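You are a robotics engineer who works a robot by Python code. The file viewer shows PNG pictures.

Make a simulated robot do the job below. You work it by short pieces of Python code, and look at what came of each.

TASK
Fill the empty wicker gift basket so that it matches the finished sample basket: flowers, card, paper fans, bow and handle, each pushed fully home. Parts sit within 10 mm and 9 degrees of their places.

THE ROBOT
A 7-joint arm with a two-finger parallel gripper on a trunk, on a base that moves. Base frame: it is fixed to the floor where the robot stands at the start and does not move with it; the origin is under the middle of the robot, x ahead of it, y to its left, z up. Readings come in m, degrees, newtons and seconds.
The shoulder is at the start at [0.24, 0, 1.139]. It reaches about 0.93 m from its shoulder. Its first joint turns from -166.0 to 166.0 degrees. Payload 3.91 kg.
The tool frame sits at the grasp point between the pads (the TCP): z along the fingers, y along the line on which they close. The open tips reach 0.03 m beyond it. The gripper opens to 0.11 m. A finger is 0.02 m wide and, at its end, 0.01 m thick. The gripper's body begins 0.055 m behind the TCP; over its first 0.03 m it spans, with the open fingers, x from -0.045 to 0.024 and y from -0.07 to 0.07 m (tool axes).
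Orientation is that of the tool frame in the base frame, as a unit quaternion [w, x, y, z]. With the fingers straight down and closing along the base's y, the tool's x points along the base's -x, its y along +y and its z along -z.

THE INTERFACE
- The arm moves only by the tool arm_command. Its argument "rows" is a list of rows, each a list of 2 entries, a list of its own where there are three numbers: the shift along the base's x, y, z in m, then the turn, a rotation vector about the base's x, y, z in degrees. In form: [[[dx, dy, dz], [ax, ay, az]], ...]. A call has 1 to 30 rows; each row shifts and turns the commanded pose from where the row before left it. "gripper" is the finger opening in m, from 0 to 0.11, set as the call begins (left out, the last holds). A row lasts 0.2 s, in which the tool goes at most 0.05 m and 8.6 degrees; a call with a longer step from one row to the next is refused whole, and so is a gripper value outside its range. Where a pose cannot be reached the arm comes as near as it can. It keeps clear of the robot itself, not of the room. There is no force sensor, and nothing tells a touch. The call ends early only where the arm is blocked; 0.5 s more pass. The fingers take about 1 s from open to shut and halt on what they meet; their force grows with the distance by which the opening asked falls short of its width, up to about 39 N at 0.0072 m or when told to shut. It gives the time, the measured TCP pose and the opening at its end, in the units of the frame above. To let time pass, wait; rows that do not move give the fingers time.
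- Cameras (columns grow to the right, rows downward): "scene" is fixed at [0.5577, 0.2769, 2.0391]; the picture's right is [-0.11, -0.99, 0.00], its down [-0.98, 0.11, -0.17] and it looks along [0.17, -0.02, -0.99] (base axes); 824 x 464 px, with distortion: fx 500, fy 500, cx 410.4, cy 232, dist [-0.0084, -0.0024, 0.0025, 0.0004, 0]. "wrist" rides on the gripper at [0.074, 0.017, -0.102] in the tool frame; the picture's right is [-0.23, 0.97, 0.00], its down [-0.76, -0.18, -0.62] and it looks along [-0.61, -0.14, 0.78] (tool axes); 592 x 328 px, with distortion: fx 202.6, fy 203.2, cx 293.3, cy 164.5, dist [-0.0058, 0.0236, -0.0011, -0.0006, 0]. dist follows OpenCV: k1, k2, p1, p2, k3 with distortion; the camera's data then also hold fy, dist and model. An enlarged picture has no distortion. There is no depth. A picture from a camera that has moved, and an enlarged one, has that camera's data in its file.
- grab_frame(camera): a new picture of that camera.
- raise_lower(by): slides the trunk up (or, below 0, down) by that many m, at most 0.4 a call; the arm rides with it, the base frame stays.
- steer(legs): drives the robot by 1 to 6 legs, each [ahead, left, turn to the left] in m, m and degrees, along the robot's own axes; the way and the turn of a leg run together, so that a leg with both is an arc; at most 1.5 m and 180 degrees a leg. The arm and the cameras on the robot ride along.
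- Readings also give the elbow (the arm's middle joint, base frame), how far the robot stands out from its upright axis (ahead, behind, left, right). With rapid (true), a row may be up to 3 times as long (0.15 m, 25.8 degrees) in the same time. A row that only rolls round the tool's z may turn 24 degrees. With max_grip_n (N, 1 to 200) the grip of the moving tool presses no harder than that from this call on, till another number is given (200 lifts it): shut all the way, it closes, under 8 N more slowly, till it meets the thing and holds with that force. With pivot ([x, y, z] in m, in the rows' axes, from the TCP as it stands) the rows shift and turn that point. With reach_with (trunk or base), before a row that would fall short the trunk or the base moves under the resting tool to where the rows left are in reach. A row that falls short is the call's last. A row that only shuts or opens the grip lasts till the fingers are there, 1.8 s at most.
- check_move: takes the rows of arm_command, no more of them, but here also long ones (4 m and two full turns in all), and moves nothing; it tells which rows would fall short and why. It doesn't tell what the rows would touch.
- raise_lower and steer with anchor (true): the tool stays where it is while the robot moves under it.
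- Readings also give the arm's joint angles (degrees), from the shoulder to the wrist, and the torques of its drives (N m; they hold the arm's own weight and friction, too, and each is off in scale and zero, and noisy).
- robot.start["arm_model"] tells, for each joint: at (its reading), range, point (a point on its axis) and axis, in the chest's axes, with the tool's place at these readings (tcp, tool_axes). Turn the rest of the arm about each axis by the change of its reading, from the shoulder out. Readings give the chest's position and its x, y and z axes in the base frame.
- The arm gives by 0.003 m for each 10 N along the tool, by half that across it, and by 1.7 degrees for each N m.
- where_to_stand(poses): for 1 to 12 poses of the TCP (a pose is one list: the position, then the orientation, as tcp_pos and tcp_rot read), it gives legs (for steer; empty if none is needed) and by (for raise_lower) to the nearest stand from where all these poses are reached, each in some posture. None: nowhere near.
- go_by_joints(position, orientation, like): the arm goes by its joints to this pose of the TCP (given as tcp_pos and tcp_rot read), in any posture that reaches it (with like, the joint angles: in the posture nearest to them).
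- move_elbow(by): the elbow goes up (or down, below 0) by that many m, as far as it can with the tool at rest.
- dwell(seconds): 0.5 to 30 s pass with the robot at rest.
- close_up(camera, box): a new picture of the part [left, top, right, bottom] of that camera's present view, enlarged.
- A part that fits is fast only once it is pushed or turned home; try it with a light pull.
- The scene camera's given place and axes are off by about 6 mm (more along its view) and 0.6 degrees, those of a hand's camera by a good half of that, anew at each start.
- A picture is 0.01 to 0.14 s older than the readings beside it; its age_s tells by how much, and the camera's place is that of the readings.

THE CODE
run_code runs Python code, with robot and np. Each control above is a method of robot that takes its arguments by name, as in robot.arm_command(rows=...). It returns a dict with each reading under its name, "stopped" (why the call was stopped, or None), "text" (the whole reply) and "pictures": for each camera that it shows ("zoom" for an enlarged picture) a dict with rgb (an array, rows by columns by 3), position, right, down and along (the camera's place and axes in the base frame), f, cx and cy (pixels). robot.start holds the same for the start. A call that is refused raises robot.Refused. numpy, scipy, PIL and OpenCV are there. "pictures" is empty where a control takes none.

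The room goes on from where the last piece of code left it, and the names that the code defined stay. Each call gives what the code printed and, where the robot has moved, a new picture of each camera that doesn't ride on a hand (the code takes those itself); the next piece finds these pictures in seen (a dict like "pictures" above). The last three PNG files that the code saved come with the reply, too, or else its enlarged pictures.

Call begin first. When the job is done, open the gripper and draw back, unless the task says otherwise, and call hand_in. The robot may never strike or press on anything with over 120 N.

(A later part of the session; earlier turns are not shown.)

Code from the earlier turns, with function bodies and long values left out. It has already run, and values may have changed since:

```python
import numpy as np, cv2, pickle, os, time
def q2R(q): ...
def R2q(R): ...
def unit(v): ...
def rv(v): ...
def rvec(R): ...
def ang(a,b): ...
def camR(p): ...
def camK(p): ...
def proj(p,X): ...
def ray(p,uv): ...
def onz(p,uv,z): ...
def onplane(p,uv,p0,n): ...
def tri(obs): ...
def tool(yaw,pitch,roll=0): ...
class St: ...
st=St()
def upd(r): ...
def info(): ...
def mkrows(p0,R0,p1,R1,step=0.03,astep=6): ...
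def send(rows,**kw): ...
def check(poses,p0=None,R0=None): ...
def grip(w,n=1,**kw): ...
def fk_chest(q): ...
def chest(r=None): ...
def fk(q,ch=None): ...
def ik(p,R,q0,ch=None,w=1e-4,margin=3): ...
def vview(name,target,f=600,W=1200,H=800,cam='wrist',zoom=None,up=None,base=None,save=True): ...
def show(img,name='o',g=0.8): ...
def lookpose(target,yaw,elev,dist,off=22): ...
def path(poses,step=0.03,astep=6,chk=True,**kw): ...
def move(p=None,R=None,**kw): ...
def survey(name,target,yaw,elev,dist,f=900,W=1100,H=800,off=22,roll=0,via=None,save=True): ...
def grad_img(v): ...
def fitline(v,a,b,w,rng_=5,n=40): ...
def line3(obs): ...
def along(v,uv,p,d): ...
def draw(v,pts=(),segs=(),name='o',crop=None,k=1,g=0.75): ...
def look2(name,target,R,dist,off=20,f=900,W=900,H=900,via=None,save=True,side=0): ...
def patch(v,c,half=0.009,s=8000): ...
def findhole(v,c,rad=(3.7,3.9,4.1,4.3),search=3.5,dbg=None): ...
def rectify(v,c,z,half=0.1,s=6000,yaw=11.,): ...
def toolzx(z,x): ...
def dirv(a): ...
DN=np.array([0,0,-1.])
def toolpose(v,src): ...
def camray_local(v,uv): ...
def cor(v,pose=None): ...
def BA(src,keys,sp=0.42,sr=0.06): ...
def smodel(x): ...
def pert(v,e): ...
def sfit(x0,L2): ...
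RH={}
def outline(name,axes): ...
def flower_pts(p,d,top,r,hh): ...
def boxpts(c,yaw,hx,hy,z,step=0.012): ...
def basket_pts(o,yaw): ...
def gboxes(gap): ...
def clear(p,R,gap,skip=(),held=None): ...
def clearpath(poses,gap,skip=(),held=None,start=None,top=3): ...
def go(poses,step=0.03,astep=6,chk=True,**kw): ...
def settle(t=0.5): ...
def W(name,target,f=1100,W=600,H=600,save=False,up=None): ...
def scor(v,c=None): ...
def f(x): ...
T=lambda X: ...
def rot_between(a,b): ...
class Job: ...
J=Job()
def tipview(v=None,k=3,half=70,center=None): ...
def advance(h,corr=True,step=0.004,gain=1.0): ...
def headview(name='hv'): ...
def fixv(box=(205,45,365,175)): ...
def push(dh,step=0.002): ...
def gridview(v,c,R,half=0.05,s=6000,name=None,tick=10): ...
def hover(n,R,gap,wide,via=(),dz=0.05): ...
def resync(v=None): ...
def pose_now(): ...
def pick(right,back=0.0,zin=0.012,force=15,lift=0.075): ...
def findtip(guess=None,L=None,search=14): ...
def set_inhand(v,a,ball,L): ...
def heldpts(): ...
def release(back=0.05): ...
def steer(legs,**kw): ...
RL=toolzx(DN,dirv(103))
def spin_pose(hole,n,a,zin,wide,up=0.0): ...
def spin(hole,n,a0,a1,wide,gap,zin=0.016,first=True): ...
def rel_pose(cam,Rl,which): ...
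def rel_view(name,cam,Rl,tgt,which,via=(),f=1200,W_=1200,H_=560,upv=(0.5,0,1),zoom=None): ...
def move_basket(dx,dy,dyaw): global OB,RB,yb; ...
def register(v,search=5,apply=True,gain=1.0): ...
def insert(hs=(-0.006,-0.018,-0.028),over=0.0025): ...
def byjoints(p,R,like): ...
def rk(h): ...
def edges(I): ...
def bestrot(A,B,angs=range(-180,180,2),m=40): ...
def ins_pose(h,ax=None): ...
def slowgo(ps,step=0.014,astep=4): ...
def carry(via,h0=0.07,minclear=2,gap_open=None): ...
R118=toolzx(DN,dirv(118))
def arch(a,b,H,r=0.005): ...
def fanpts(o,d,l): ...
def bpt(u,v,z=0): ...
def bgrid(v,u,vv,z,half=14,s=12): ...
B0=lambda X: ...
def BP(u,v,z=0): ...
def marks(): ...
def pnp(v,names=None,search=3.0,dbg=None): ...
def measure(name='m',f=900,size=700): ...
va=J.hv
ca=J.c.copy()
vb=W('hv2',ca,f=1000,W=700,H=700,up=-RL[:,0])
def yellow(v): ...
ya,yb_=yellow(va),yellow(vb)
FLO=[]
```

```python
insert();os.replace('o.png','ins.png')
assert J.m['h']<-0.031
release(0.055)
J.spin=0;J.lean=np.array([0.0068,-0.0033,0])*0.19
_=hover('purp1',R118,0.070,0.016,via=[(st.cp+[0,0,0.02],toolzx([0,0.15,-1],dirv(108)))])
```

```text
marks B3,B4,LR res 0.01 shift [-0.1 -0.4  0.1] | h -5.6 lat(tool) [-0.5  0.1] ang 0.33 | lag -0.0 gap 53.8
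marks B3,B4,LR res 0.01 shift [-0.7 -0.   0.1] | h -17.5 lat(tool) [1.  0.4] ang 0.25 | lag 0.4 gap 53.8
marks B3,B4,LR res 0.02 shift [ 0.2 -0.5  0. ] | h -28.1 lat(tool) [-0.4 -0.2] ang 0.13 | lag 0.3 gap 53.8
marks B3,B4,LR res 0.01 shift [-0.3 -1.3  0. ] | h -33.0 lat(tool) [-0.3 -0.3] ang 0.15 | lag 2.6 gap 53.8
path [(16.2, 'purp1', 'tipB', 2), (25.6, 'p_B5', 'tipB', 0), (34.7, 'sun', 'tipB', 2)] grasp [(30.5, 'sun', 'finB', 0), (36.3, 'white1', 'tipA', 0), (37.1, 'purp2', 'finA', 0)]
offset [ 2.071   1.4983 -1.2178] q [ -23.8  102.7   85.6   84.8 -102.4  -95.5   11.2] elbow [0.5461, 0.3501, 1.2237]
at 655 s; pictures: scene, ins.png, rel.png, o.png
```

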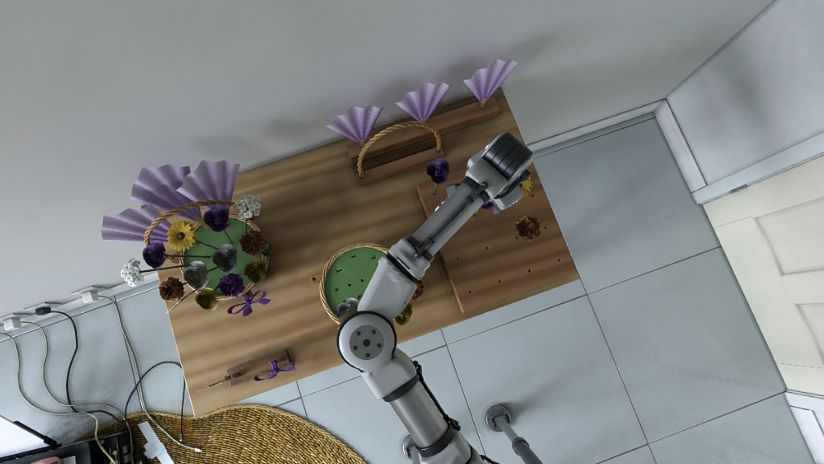

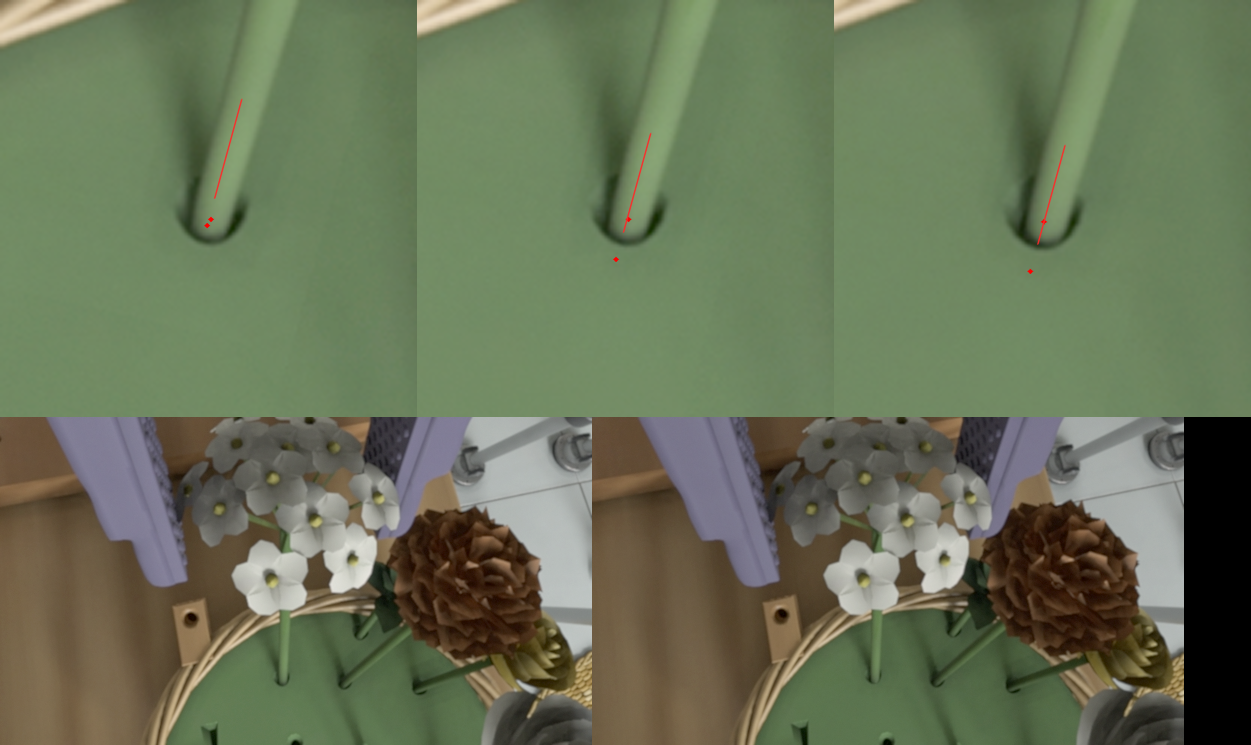

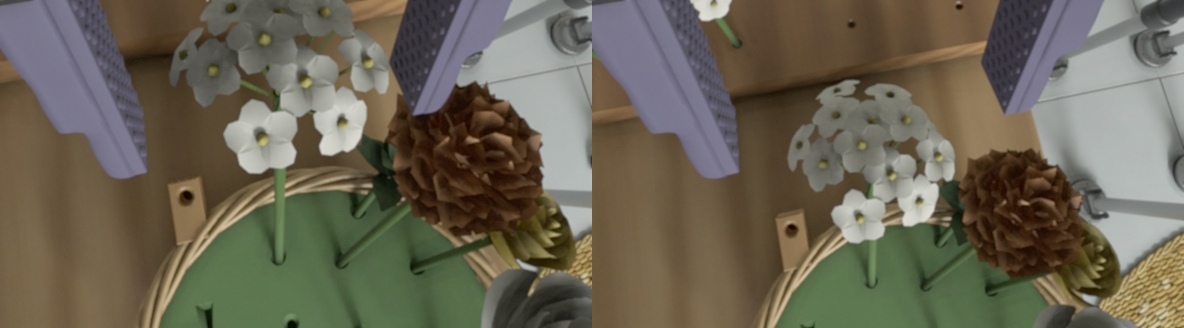

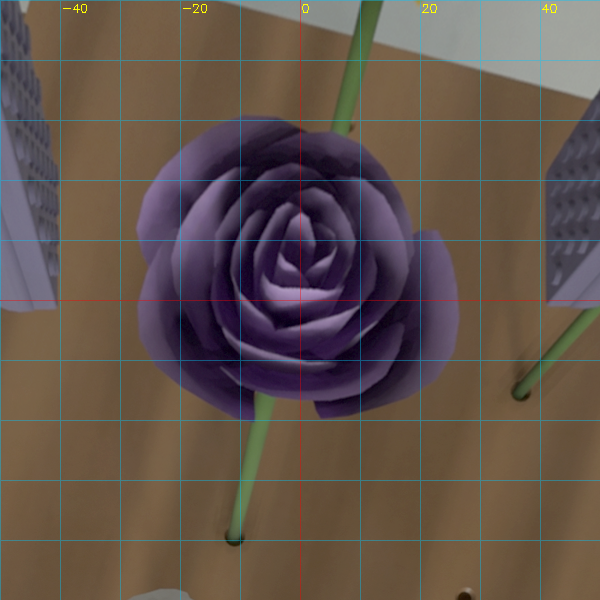

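```python
pick(-0.5,3.0,zin=0.009,force=20);findtip()
```

```text
at grasp err [-1.4212 -0.421   1.4093]
gap 0.0526 0.0517 moved [ 0.0138  0.0054 -0.0012]
gap 0.0517
head [1.6 0.5 0. ] tip [  2.1   2.2 231.2] tilt [0.1 0.4]
score 1.50 1.04 width 16.1/15.4
at 666 s; pictures: scene, pk.png, tip.png
```

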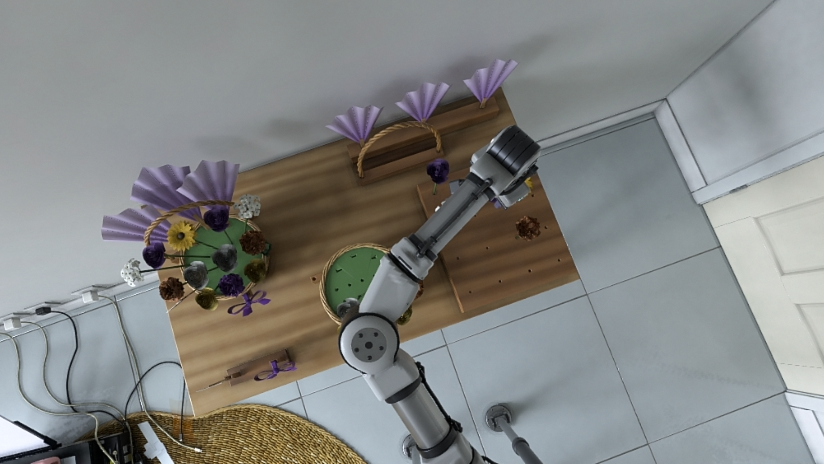

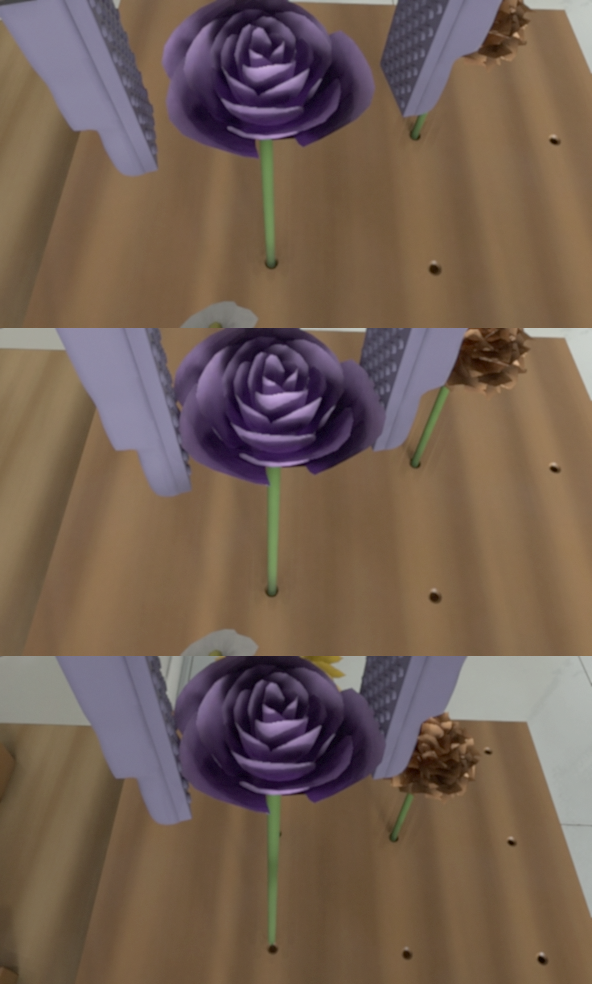

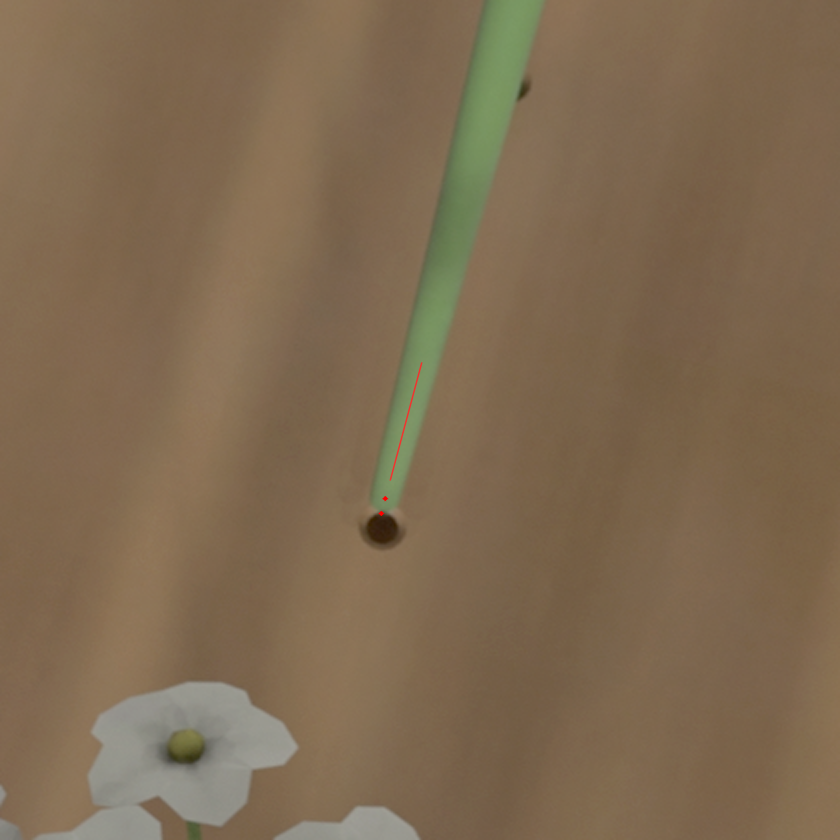

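```python
carry([(np.array([0.73,0.10,1.125]),R118),(np.array([0.705,0.16,1.14]),R118),(np.array([0.775,0.25,1.145]),R118),(np.array([0.745,0.33,1.145]),toolzx([0,0.1,-1],dirv(118)))],h0=0.04,gap_open=0.074)
```

```text
path [(22.5, 'basket', 'held', 5), (23.1, 'white1', 'held', 2), (27.7, 'rack', 'held', 0)] 
insert [(8.2, 'p_B5', 'held', 0), (18.4, 'p_M4', 'tipB', 0), (27.1, 'p_M3', 'tipB', 0)]
q [ -53.9  108.7   77.2  104.3 -104.7 -107.6   19.8] elbow [0.4146, 0.4694, 1.2634]
marks B2,B3,B4,LR res 0.04 shift [-0.6 -0.5  0.1] | h 26.5 lat(tool) [ 2.2 -2.8] ang 0.35 | lag 1.5 gap 51.5
marks B2,B3,LR res 0.05 shift [ 0.2 -0.7  0.1] | h 13.4 lat(tool) [-0.1 -0.1] ang 0.10 | lag -0.6 gap 51.5
marks B2,B3,B4,LR res 0.04 shift [ 0.6 -0.   0.1] | h 6.2 lat(tool) [-0.4  0. ] ang 0.07 | lag -0.5 gap 51.5
at 679 s; pictures: scene, o.png
```

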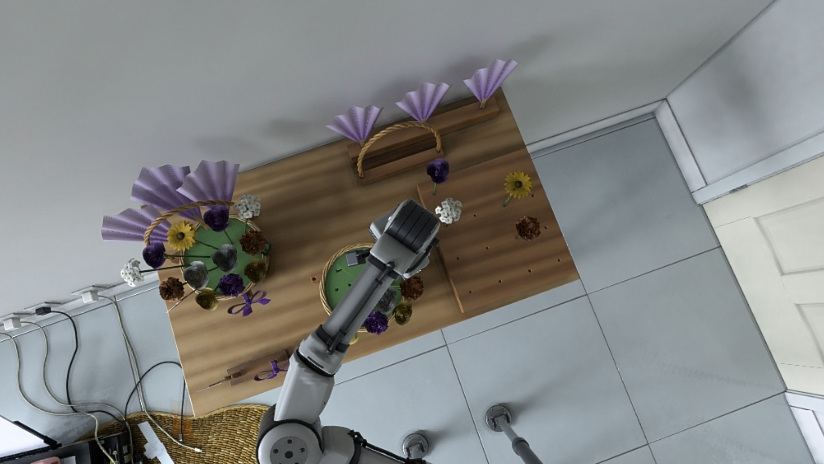

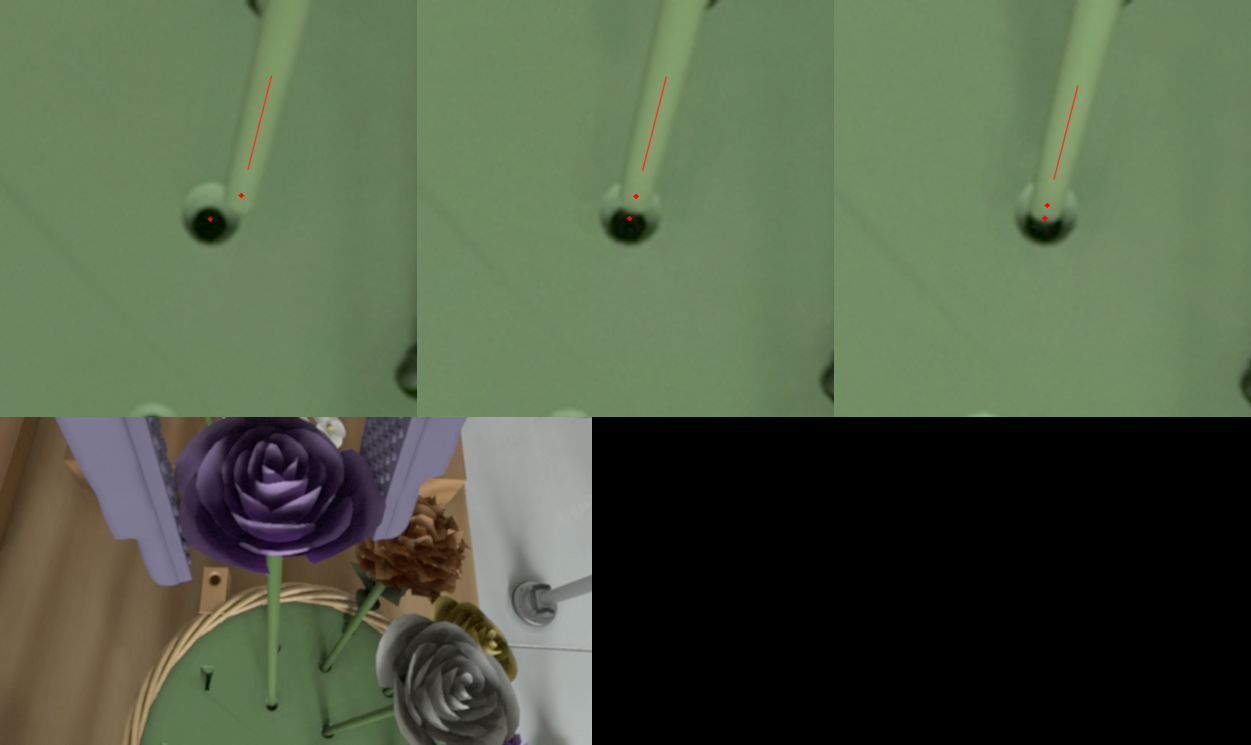

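```python
insert();os.replace('o.png','ins.png')
assert J.m['h']<-0.031
release(0.055)
J.spin=0;J.lean=np.array([0.011,0.009,0])*0.19
_=hover('sun',RL,0.080,0.005,via=[(st.cp+[0,0,0.01],toolzx([0,0.05,-1],dirv(108)))])
```

```text
marks B2,B3,LR res 0.03 shift [-0.1 -0.9  0.1] | h -6.8 lat(tool) [ 0.2 -0.2] ang 0.00 | lag -1.2 gap 51.5
marks B2,B3 res 0.03 shift [-0.4  0.1  0. ] | h -18.0 lat(tool) [-0.2  0.1] ang 0.08 | lag -1.3 gap 51.5
marks B2,B3 res 0.03 shift [ 0.1 -0.2  0.1] | h -27.8 lat(tool) [0.7 0. ] ang 0.15 | lag -1.1 gap 51.5
marks B2,B3 res 0.00 shift [-0.4 -0.   0. ] | h -33.1 lat(tool) [ 0.3 -0.5] ang 0.00 | lag 1.0 gap 51.5
path [(20.3, 'sun', 'tipA', 2), (30.8, 'p_B4', 'tipA', 0), (48.5, 'p_B5', 'tipB', 0)] grasp [(43.0, 'brown2', 'tipB', 0), (115.4, 'purp2', 'tipA', 0), (118.6, 'white1', 'tipB', 0)]
offset [-0.7816  0.9008 -1.6426] q [ -12.8  104.    87.    76.7 -102.8  -95.9   23.7] elbow [0.5732, 0.2895, 1.2327]
at 693 s; pictures: scene, ins.png, rel.png, o.png
```

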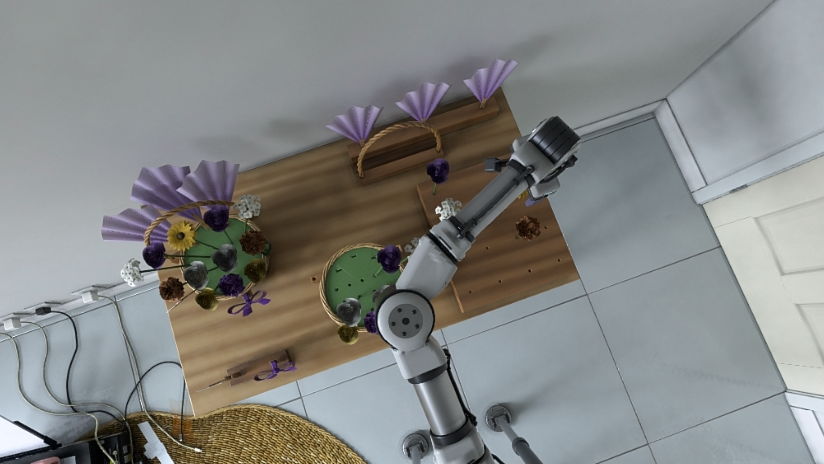

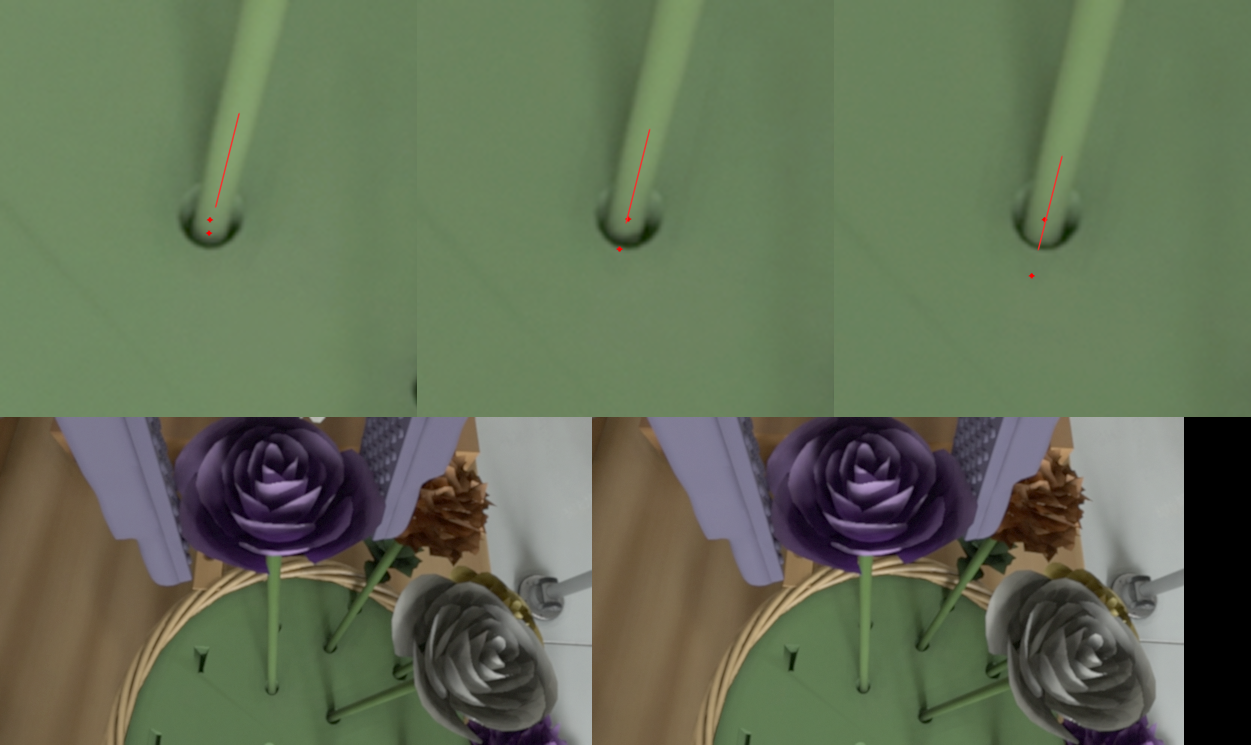

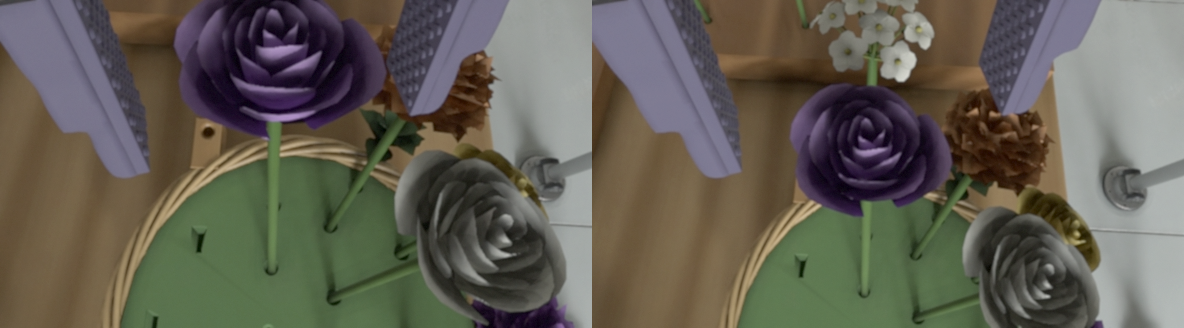

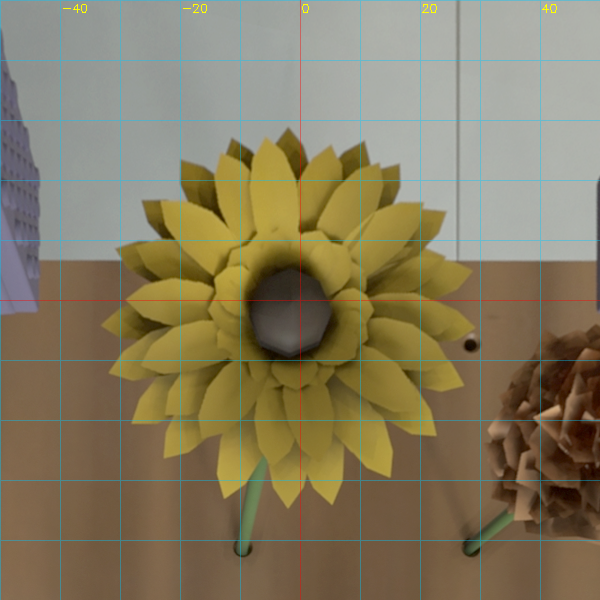

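```python
J.lean=RL[:,0]*0.002+RL[:,1]*0.002
pick(-2.2,-1.0,zin=0.008,force=17);findtip()
```

```text
at grasp err [-0.7602 -0.624  -0.2259]
gap 0.0621 0.0615 moved [ 0.0133 -0.      0.    ]
gap 0.0615
head [1.4 0.5 0. ] tip [  1.4  -2.4 243.6] tilt [-0.  -0.7]
score 1.50 1.02 width 17.9/14.8
at 705 s; pictures: scene, pk.png, tip.png
```

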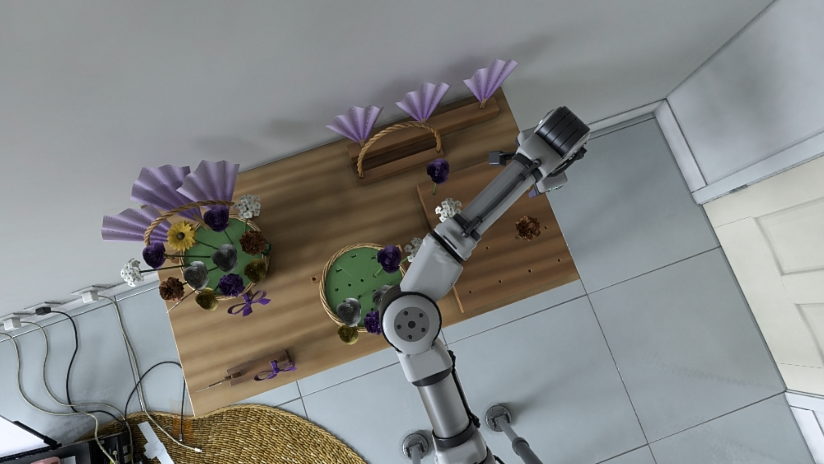

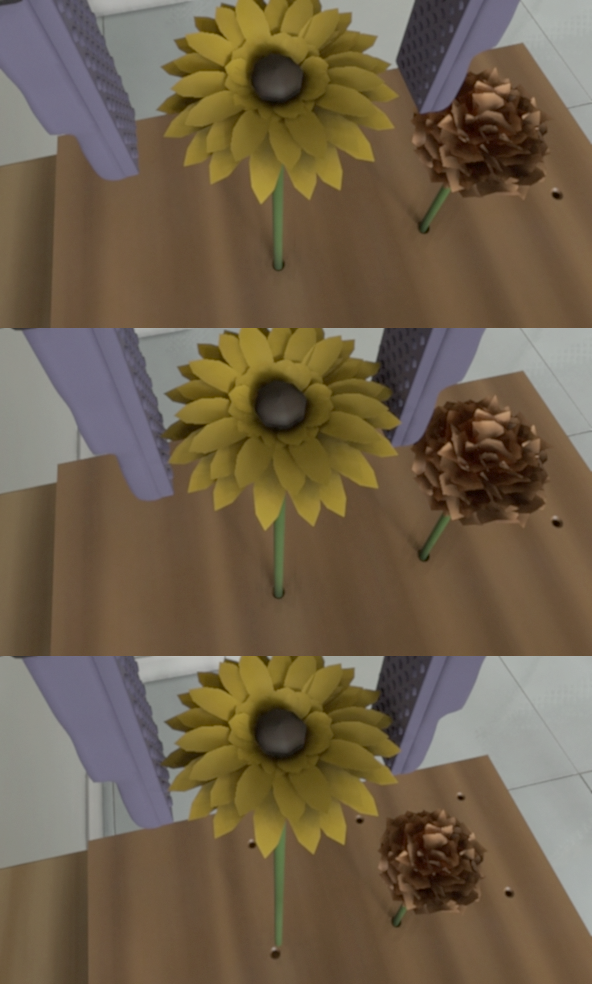

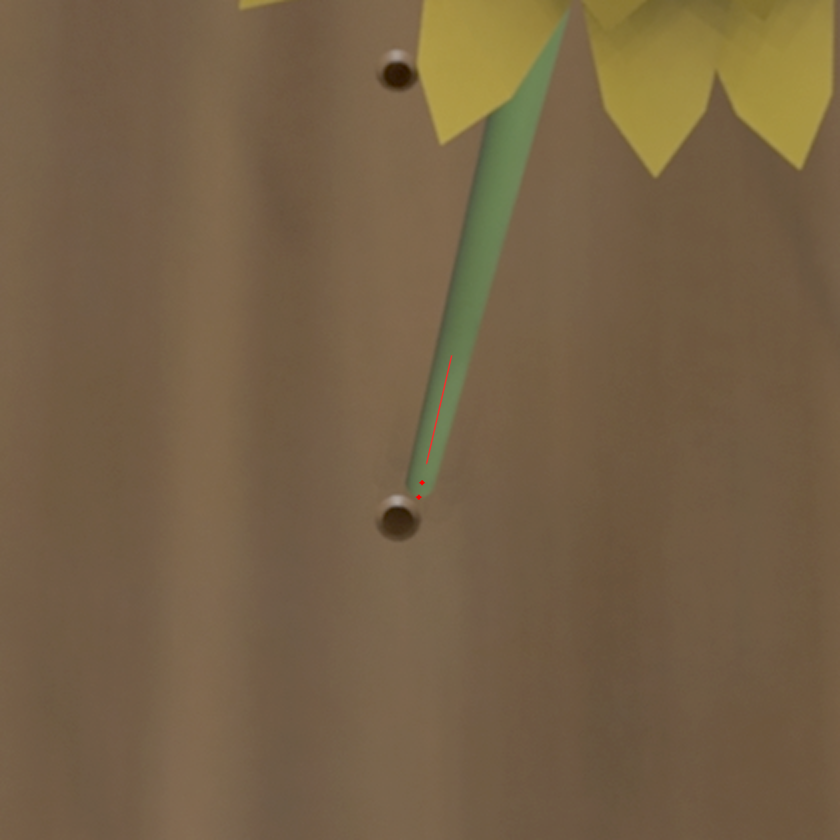

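```python
carry([(np.array([0.79,0.06,1.125]),RL),(np.array([0.73,0.11,1.135]),RL),(np.array([0.705,0.16,1.15]),RL),(np.array([0.78,0.255,1.158]),RL),(np.array([0.74,0.385,1.158]),RL)],h0=0.04,gap_open=0.080)
```

```text
path [(23.3, 'basket', 'held', 6), (23.4, 'white1', 'held', 3), (29.5, 'rack', 'held', 0)] 
insert [(11.0, 'p_B4', 'held', 0), (33.4, 'p_M2', 'held', 0), (33.4, 'p_M3', 'held', 0)]
OFF by [-3.9 -1.5  0.9] [-0.05 -0.25 -0.09]
OFF by [-0.1 -3.7  1.7] [ 0.11 -0.23 -0.09]
q [ -67.4  107.2   73.9  100.9 -110.1 -101.4   50. ] elbow [0.3385, 0.5043, 1.2565]
marks B1,B2,B3,M1 res 0.05 shift [-0.3  0.3 -0.2] | h 26.0 lat(tool) [-2.6  0.1] ang 0.18 | lag 1.0 gap 61.5
marks B1,B2,B3,M1 res 0.03 shift [-0.7 -1.8 -0. ] | h 14.3 lat(tool) [-1.1 -2.6] ang 0.24 | lag 0.3 gap 61.5
marks B1,B2,M1 res 0.05 shift [-1.1 -0.1 -0.2] | h 5.8 lat(tool) [1.1 0.3] ang 0.47 | lag 0.1 gap 61.5
at 720 s; pictures: scene, o.png
```

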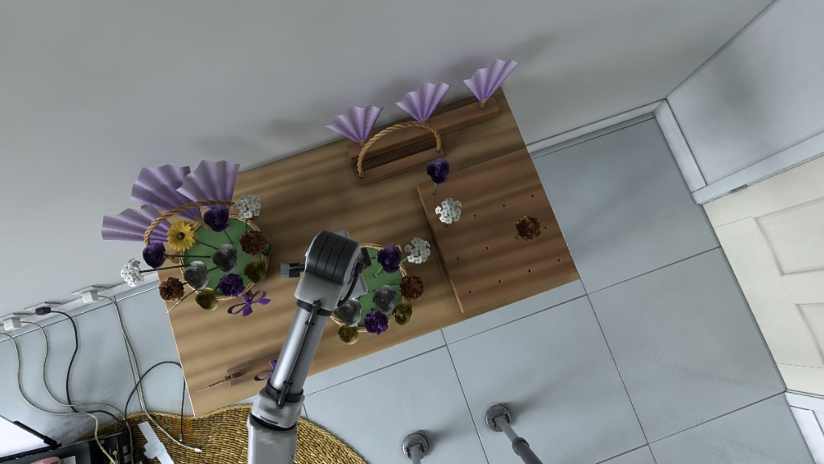

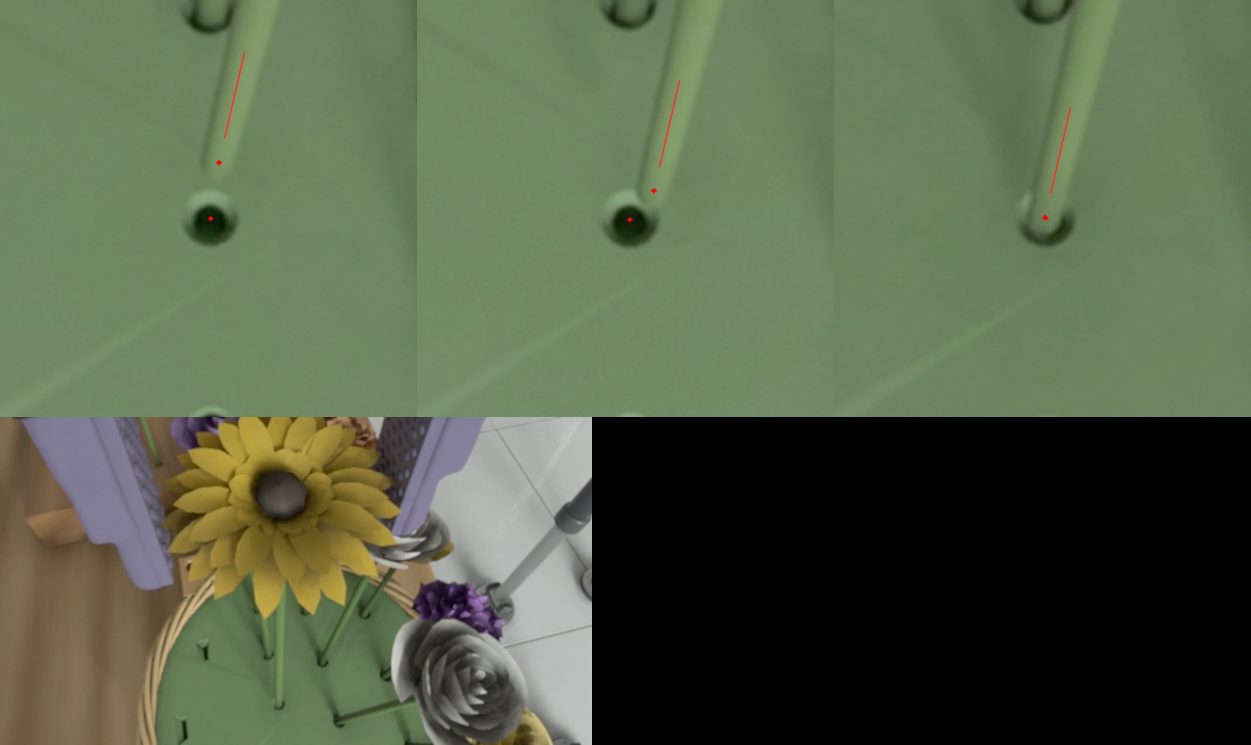

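```python
J.m['ang']*=0;advance(0.002,gain=0.6);measure();assert np.linalg.norm(J.m['lat'])<0.0016
insert();os.replace('o.png','ins.png')
assert J.m['h']<-0.031
release(0.055)
J.spin=0;J.lean=np.array([0.0105,-0.0079,0])*0.135
_=hover('brown2',RL,0.072,0.017,via=[(st.cp+[0,0,0.015],RL),(np.array([0.72,0.08,1.15]),RL)])
```

```text
marks B1,B2,M1 res 0.05 shift [ 0.4 -0.4 -0. ] | h 1.9 lat(tool) [1.2 0.3] ang 0.48 | lag -0.1 gap 61.5
marks B1,B2,M1 res 0.05 shift [-0.2  0.1  0.1] | h -5.5 lat(tool) [0.8 0.1] ang 0.27 | lag 0.4 gap 61.5
marks B1,B2,M1 res 0.03 shift [-0.3 -1.2  0.1] | h -18.9 lat(tool) [-0.2  0.2] ang 0.21 | lag -0.5 gap 61.5
marks B1,B2,M1 res 0.02 shift [ 0.  -0.7 -0. ] | h -27.8 lat(tool) [-1.5  0.4] ang 0.42 | lag -0.3 gap 61.5
marks B1,B2,M1 res 0.04 shift [-0.6 -0.2 -0.1] | h -33.4 lat(tool) [-1.7  0.3] ang 0.35 | lag 1.6 gap 61.5
path [(18.3, 'brown2', 'tipA', 3), (43.5, 'p_B3', 'tipB', 0), (57.2, 'p_B4', 'tipA', 1)] grasp [(68.0, 'white1', 'cam', 0), (100.0, 'rack', 'tipB', 0), (123.2, 'purp2', 'cam', 0)]
offset [-2.4617 -0.6839 -1.4694] q [ -18.7  103.2   91.7   99.  -102.5  -86.1    8.9] elbow [0.5602, 0.3245, 1.2224]
at 736 s; pictures: scene, ins.png, rel.png, o.png
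```

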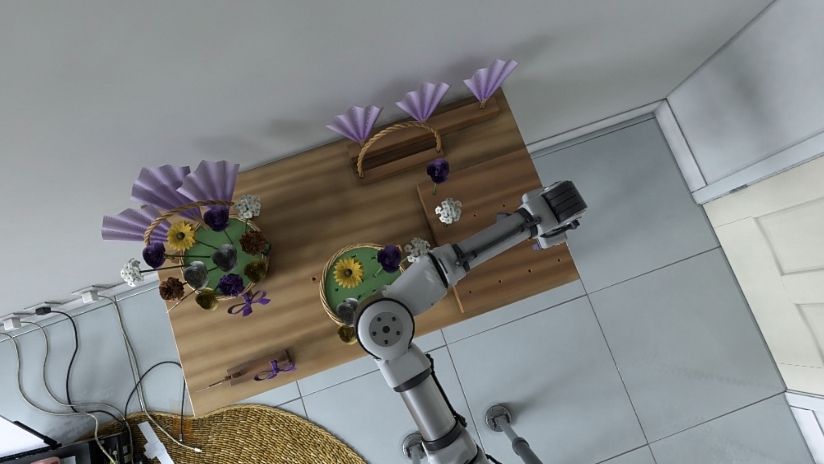

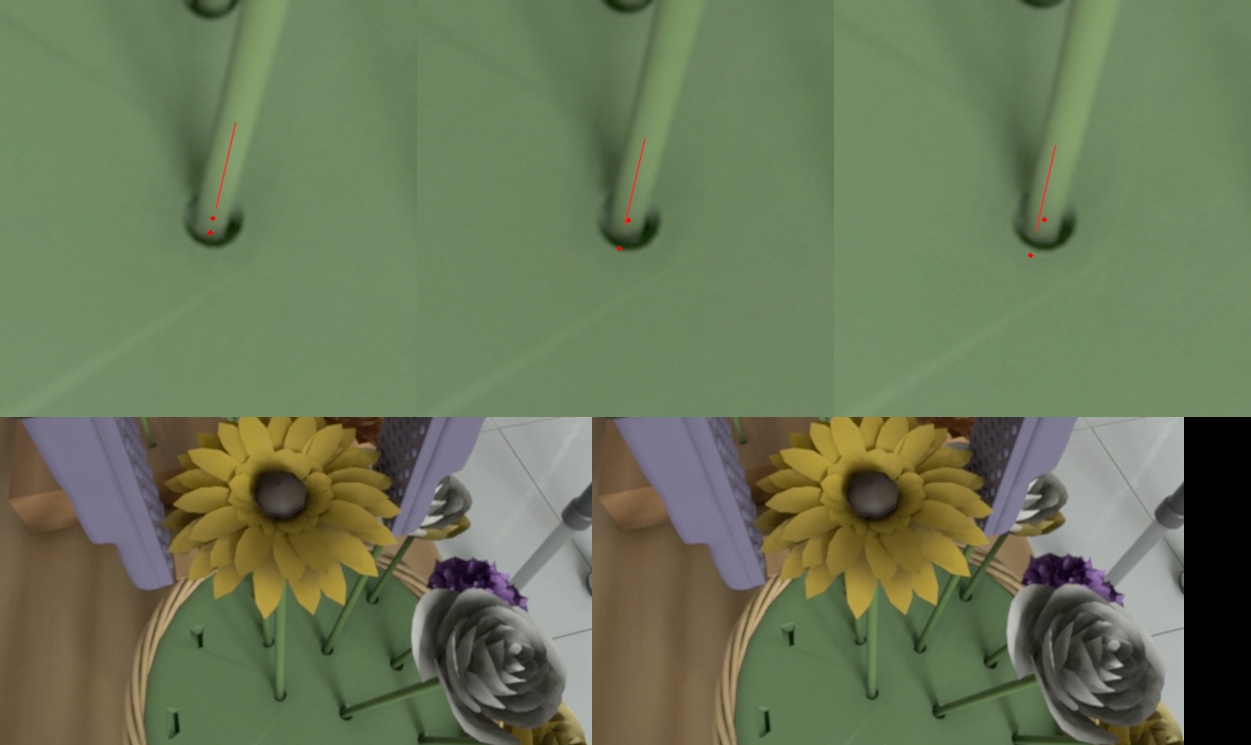

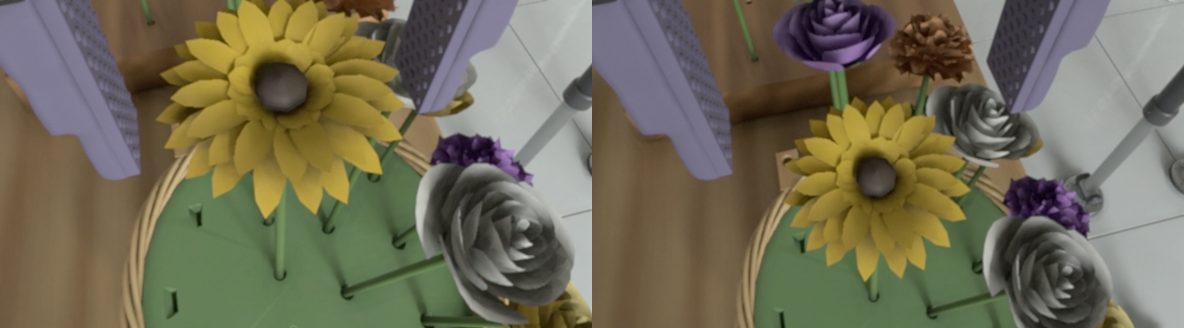

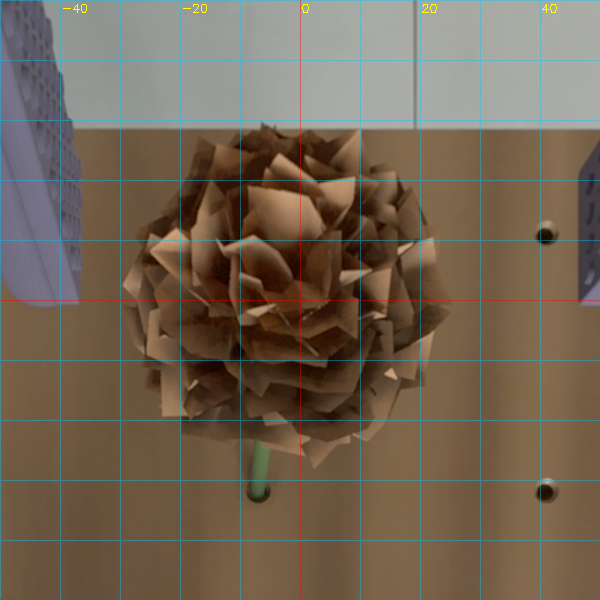

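```python
pick(-1.9,1.0,zin=0.011,force=18);findtip();print(st.r['elbow'])
```

```text
at grasp err [0.0119 1.199  1.3913]
gap 0.0565 0.0557 moved [ 0.0058  0.0071 -0.0053]
gap 0.0557
head [-1.5  1.2  0. ] tip [  1.1  -2.5 178.1] tilt [ 0.8 -1.2]
score 1.50 1.06 width 21.8/18.1
[0.5592, 0.3221, 1.2437]
at 746 s; pictures: scene, pk.png, tip.png
```

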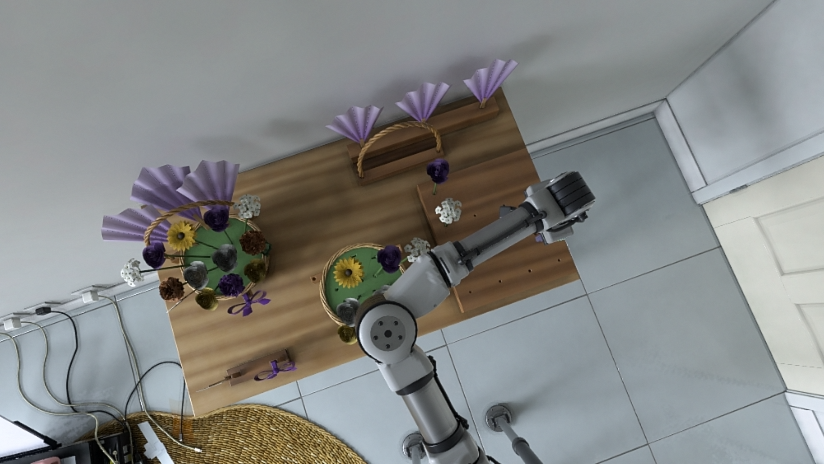

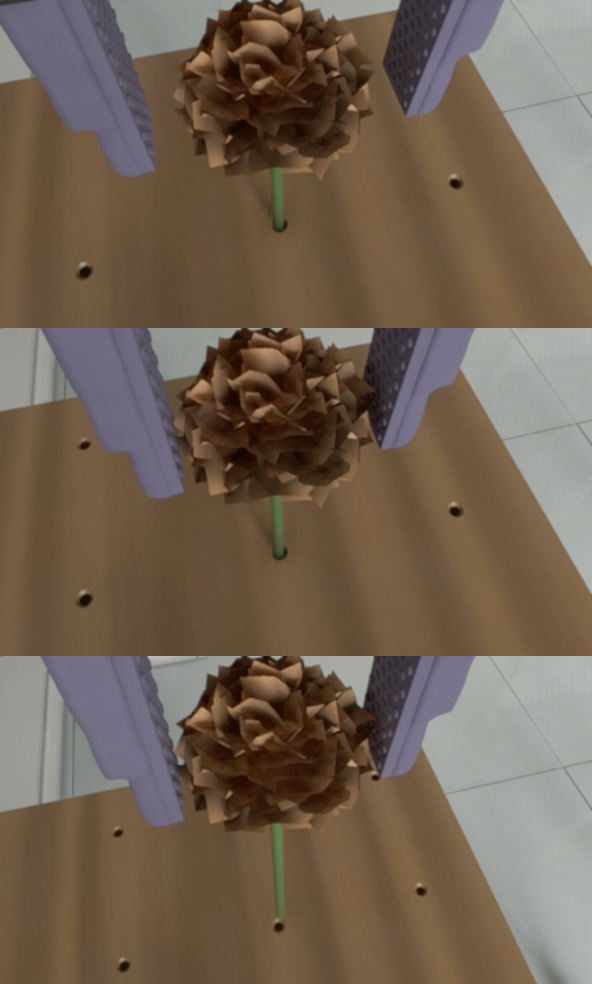

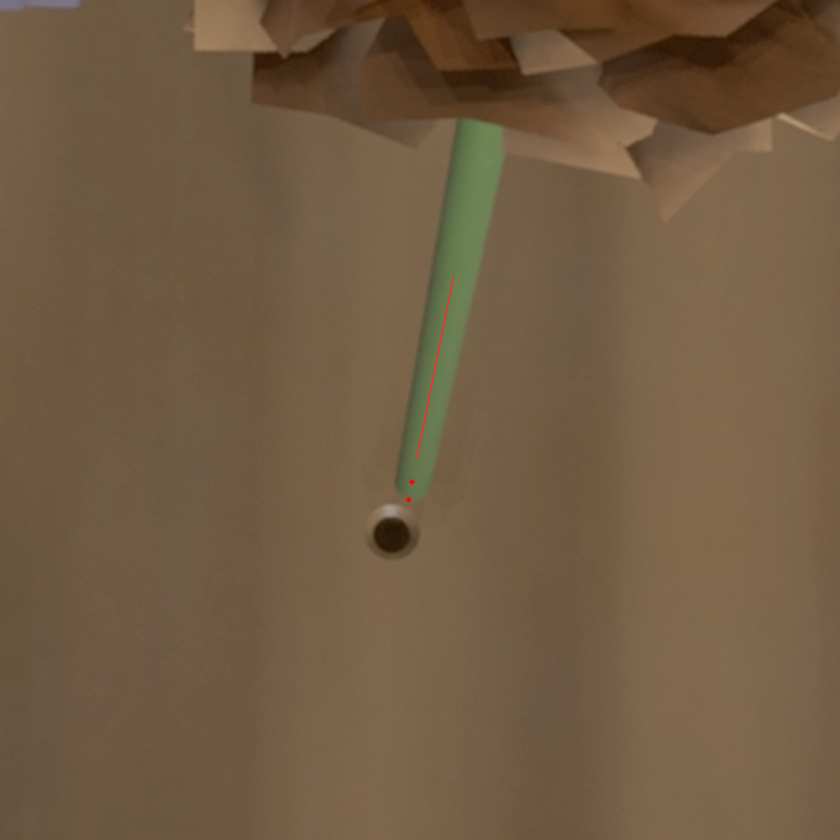

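```python
carry([(np.array([0.71,0.08,1.12]),RL),(np.array([0.705,0.16,1.15]),RL),(np.array([0.78,0.255,1.15]),RL),(np.array([0.75,0.40,1.15]),RL),(np.array([0.665,0.47,1.14]),toolzx([0.05,-0.1,-1],dirv(103)))],h0=0.06,gap_open=0.074)
```

```text
path [(21.3, 'basket', 'held', 6), (23.4, 'white1', 'held', 2), (28.1, 'p_F1', 'held', 6)] 
insert [(10.2, 'p_M2', 'held', 0), (22.0, 'p_F1', 'tipB', 0), (52.1, 'p_B3', 'held', 0)]
q [ -96.4   84.7   70.6  112.1 -108.1  -90.    69.5] elbow [0.1627, 0.5315, 1.1175]
marks B1,B2,M1,LL res 0.07 shift [ 0.4 -1.3  0.4] | h 25.5 lat(tool) [-1.3 -0.4] ang 0.37 | lag 0.5 gap 55.7
marks B1,B2,LL res 0.06 shift [-0.3 -0.2 -0. ] | h 14.9 lat(tool) [1.3 0.6] ang 0.16 | lag 0.9 gap 55.7
marks B1,B2,LL res 0.07 shift [ 0.1 -0.9  0.3] | h 4.4 lat(tool) [-1. -0.] ang 0.13 | lag -0.6 gap 55.7
at 764 s; pictures: scene, o.png
```

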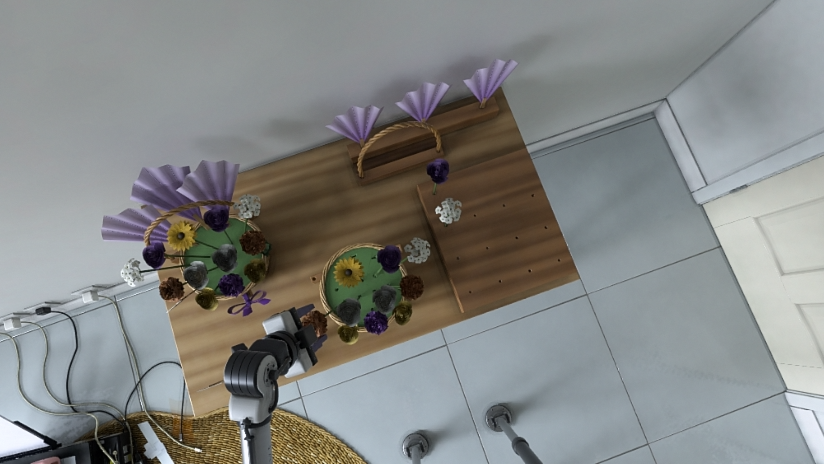

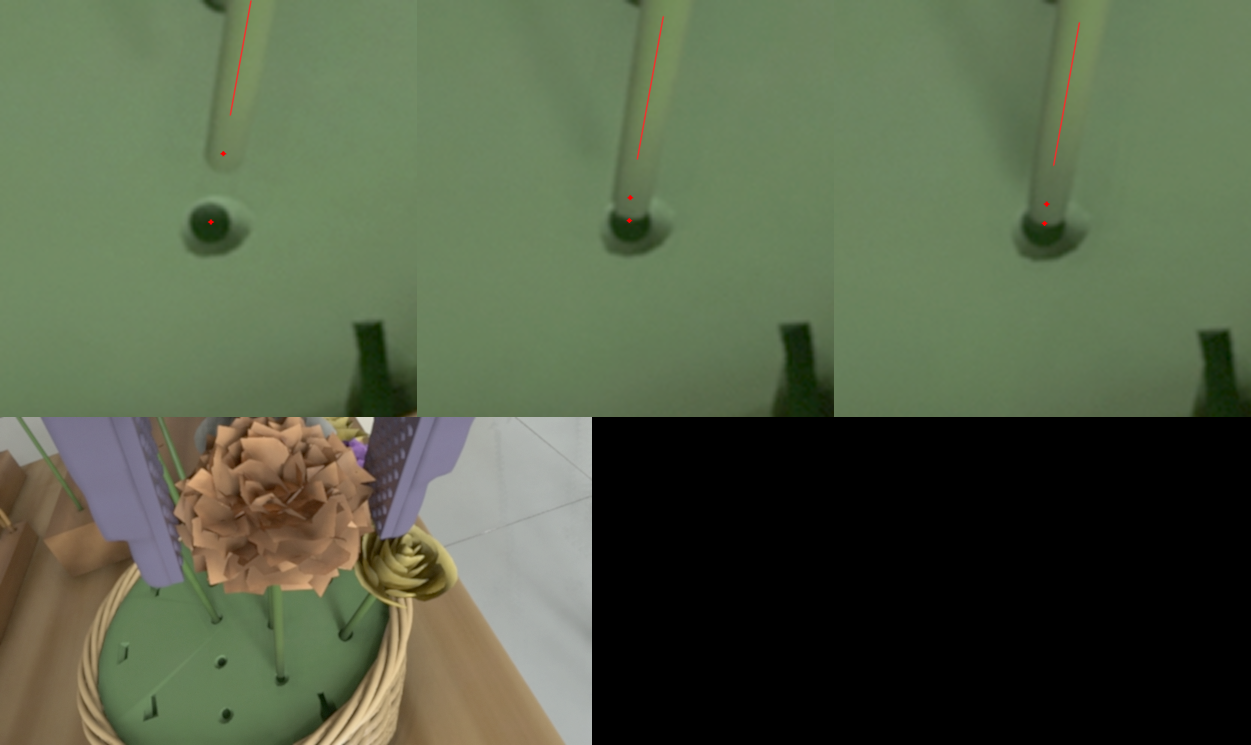

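```python
insert();os.replace('o.png','ins.png')
assert J.m['h']<-0.031
release(0.055)
J.spin=0;J.lean=np.zeros(3)
_=hover('purp2',R118,0.068,0.016,via=[(np.array([0.62,0.50,1.15]),toolzx([0.1,-0.1,-1],dirv(108))),(np.array([0.78,0.33,1.15]),R118)])
```

```text
marks B1,B2,LL res 0.06 shift [-0.2 -0.3  0.1] | h -4.6 lat(tool) [0.8 0.6] ang 0.19 | lag 0.7 gap 55.7
marks B1,B2,LL res 0.03 shift [-0.5 -0.7  0.4] | h -18.6 lat(tool) [ 1.1 -0.1] ang 0.31 | lag 0.1 gap 55.7
marks B1,B2,LL res 0.03 shift [-0.4 -0.3  0.1] | h -27.9 lat(tool) [-0.1  0.6] ang 0.08 | lag 0.3 gap 55.7
marks B1,B2,LL res 0.03 shift [-0.5 -0.9  0.2] | h -33.5 lat(tool) [-0.5  0.6] ang 0.03 | lag 2.0 gap 55.7
path [(16.4, 'purp2', 'tipA', 3), (25.2, 'white1', 'tipB', 3), (30.4, 'p_M1', 'tipB', 0)] grasp [(11.2, 'white1', 'tipB', 0), (48.5, 'handle', 'finA', 0), (105.3, 'p_B5', 'body', 0)]
OFF by [1.7 3.7 0.5] [ 0.02  0.26 -0.1 ]
offset [1.8566 3.7673 0.4373] q [ -24.4  104.2   91.1   67.4 -103.7  -94.6   30.2] elbow [0.544, 0.3566, 1.2262]
at 779 s; pictures: scene, ins.png, rel.png, o.png
```

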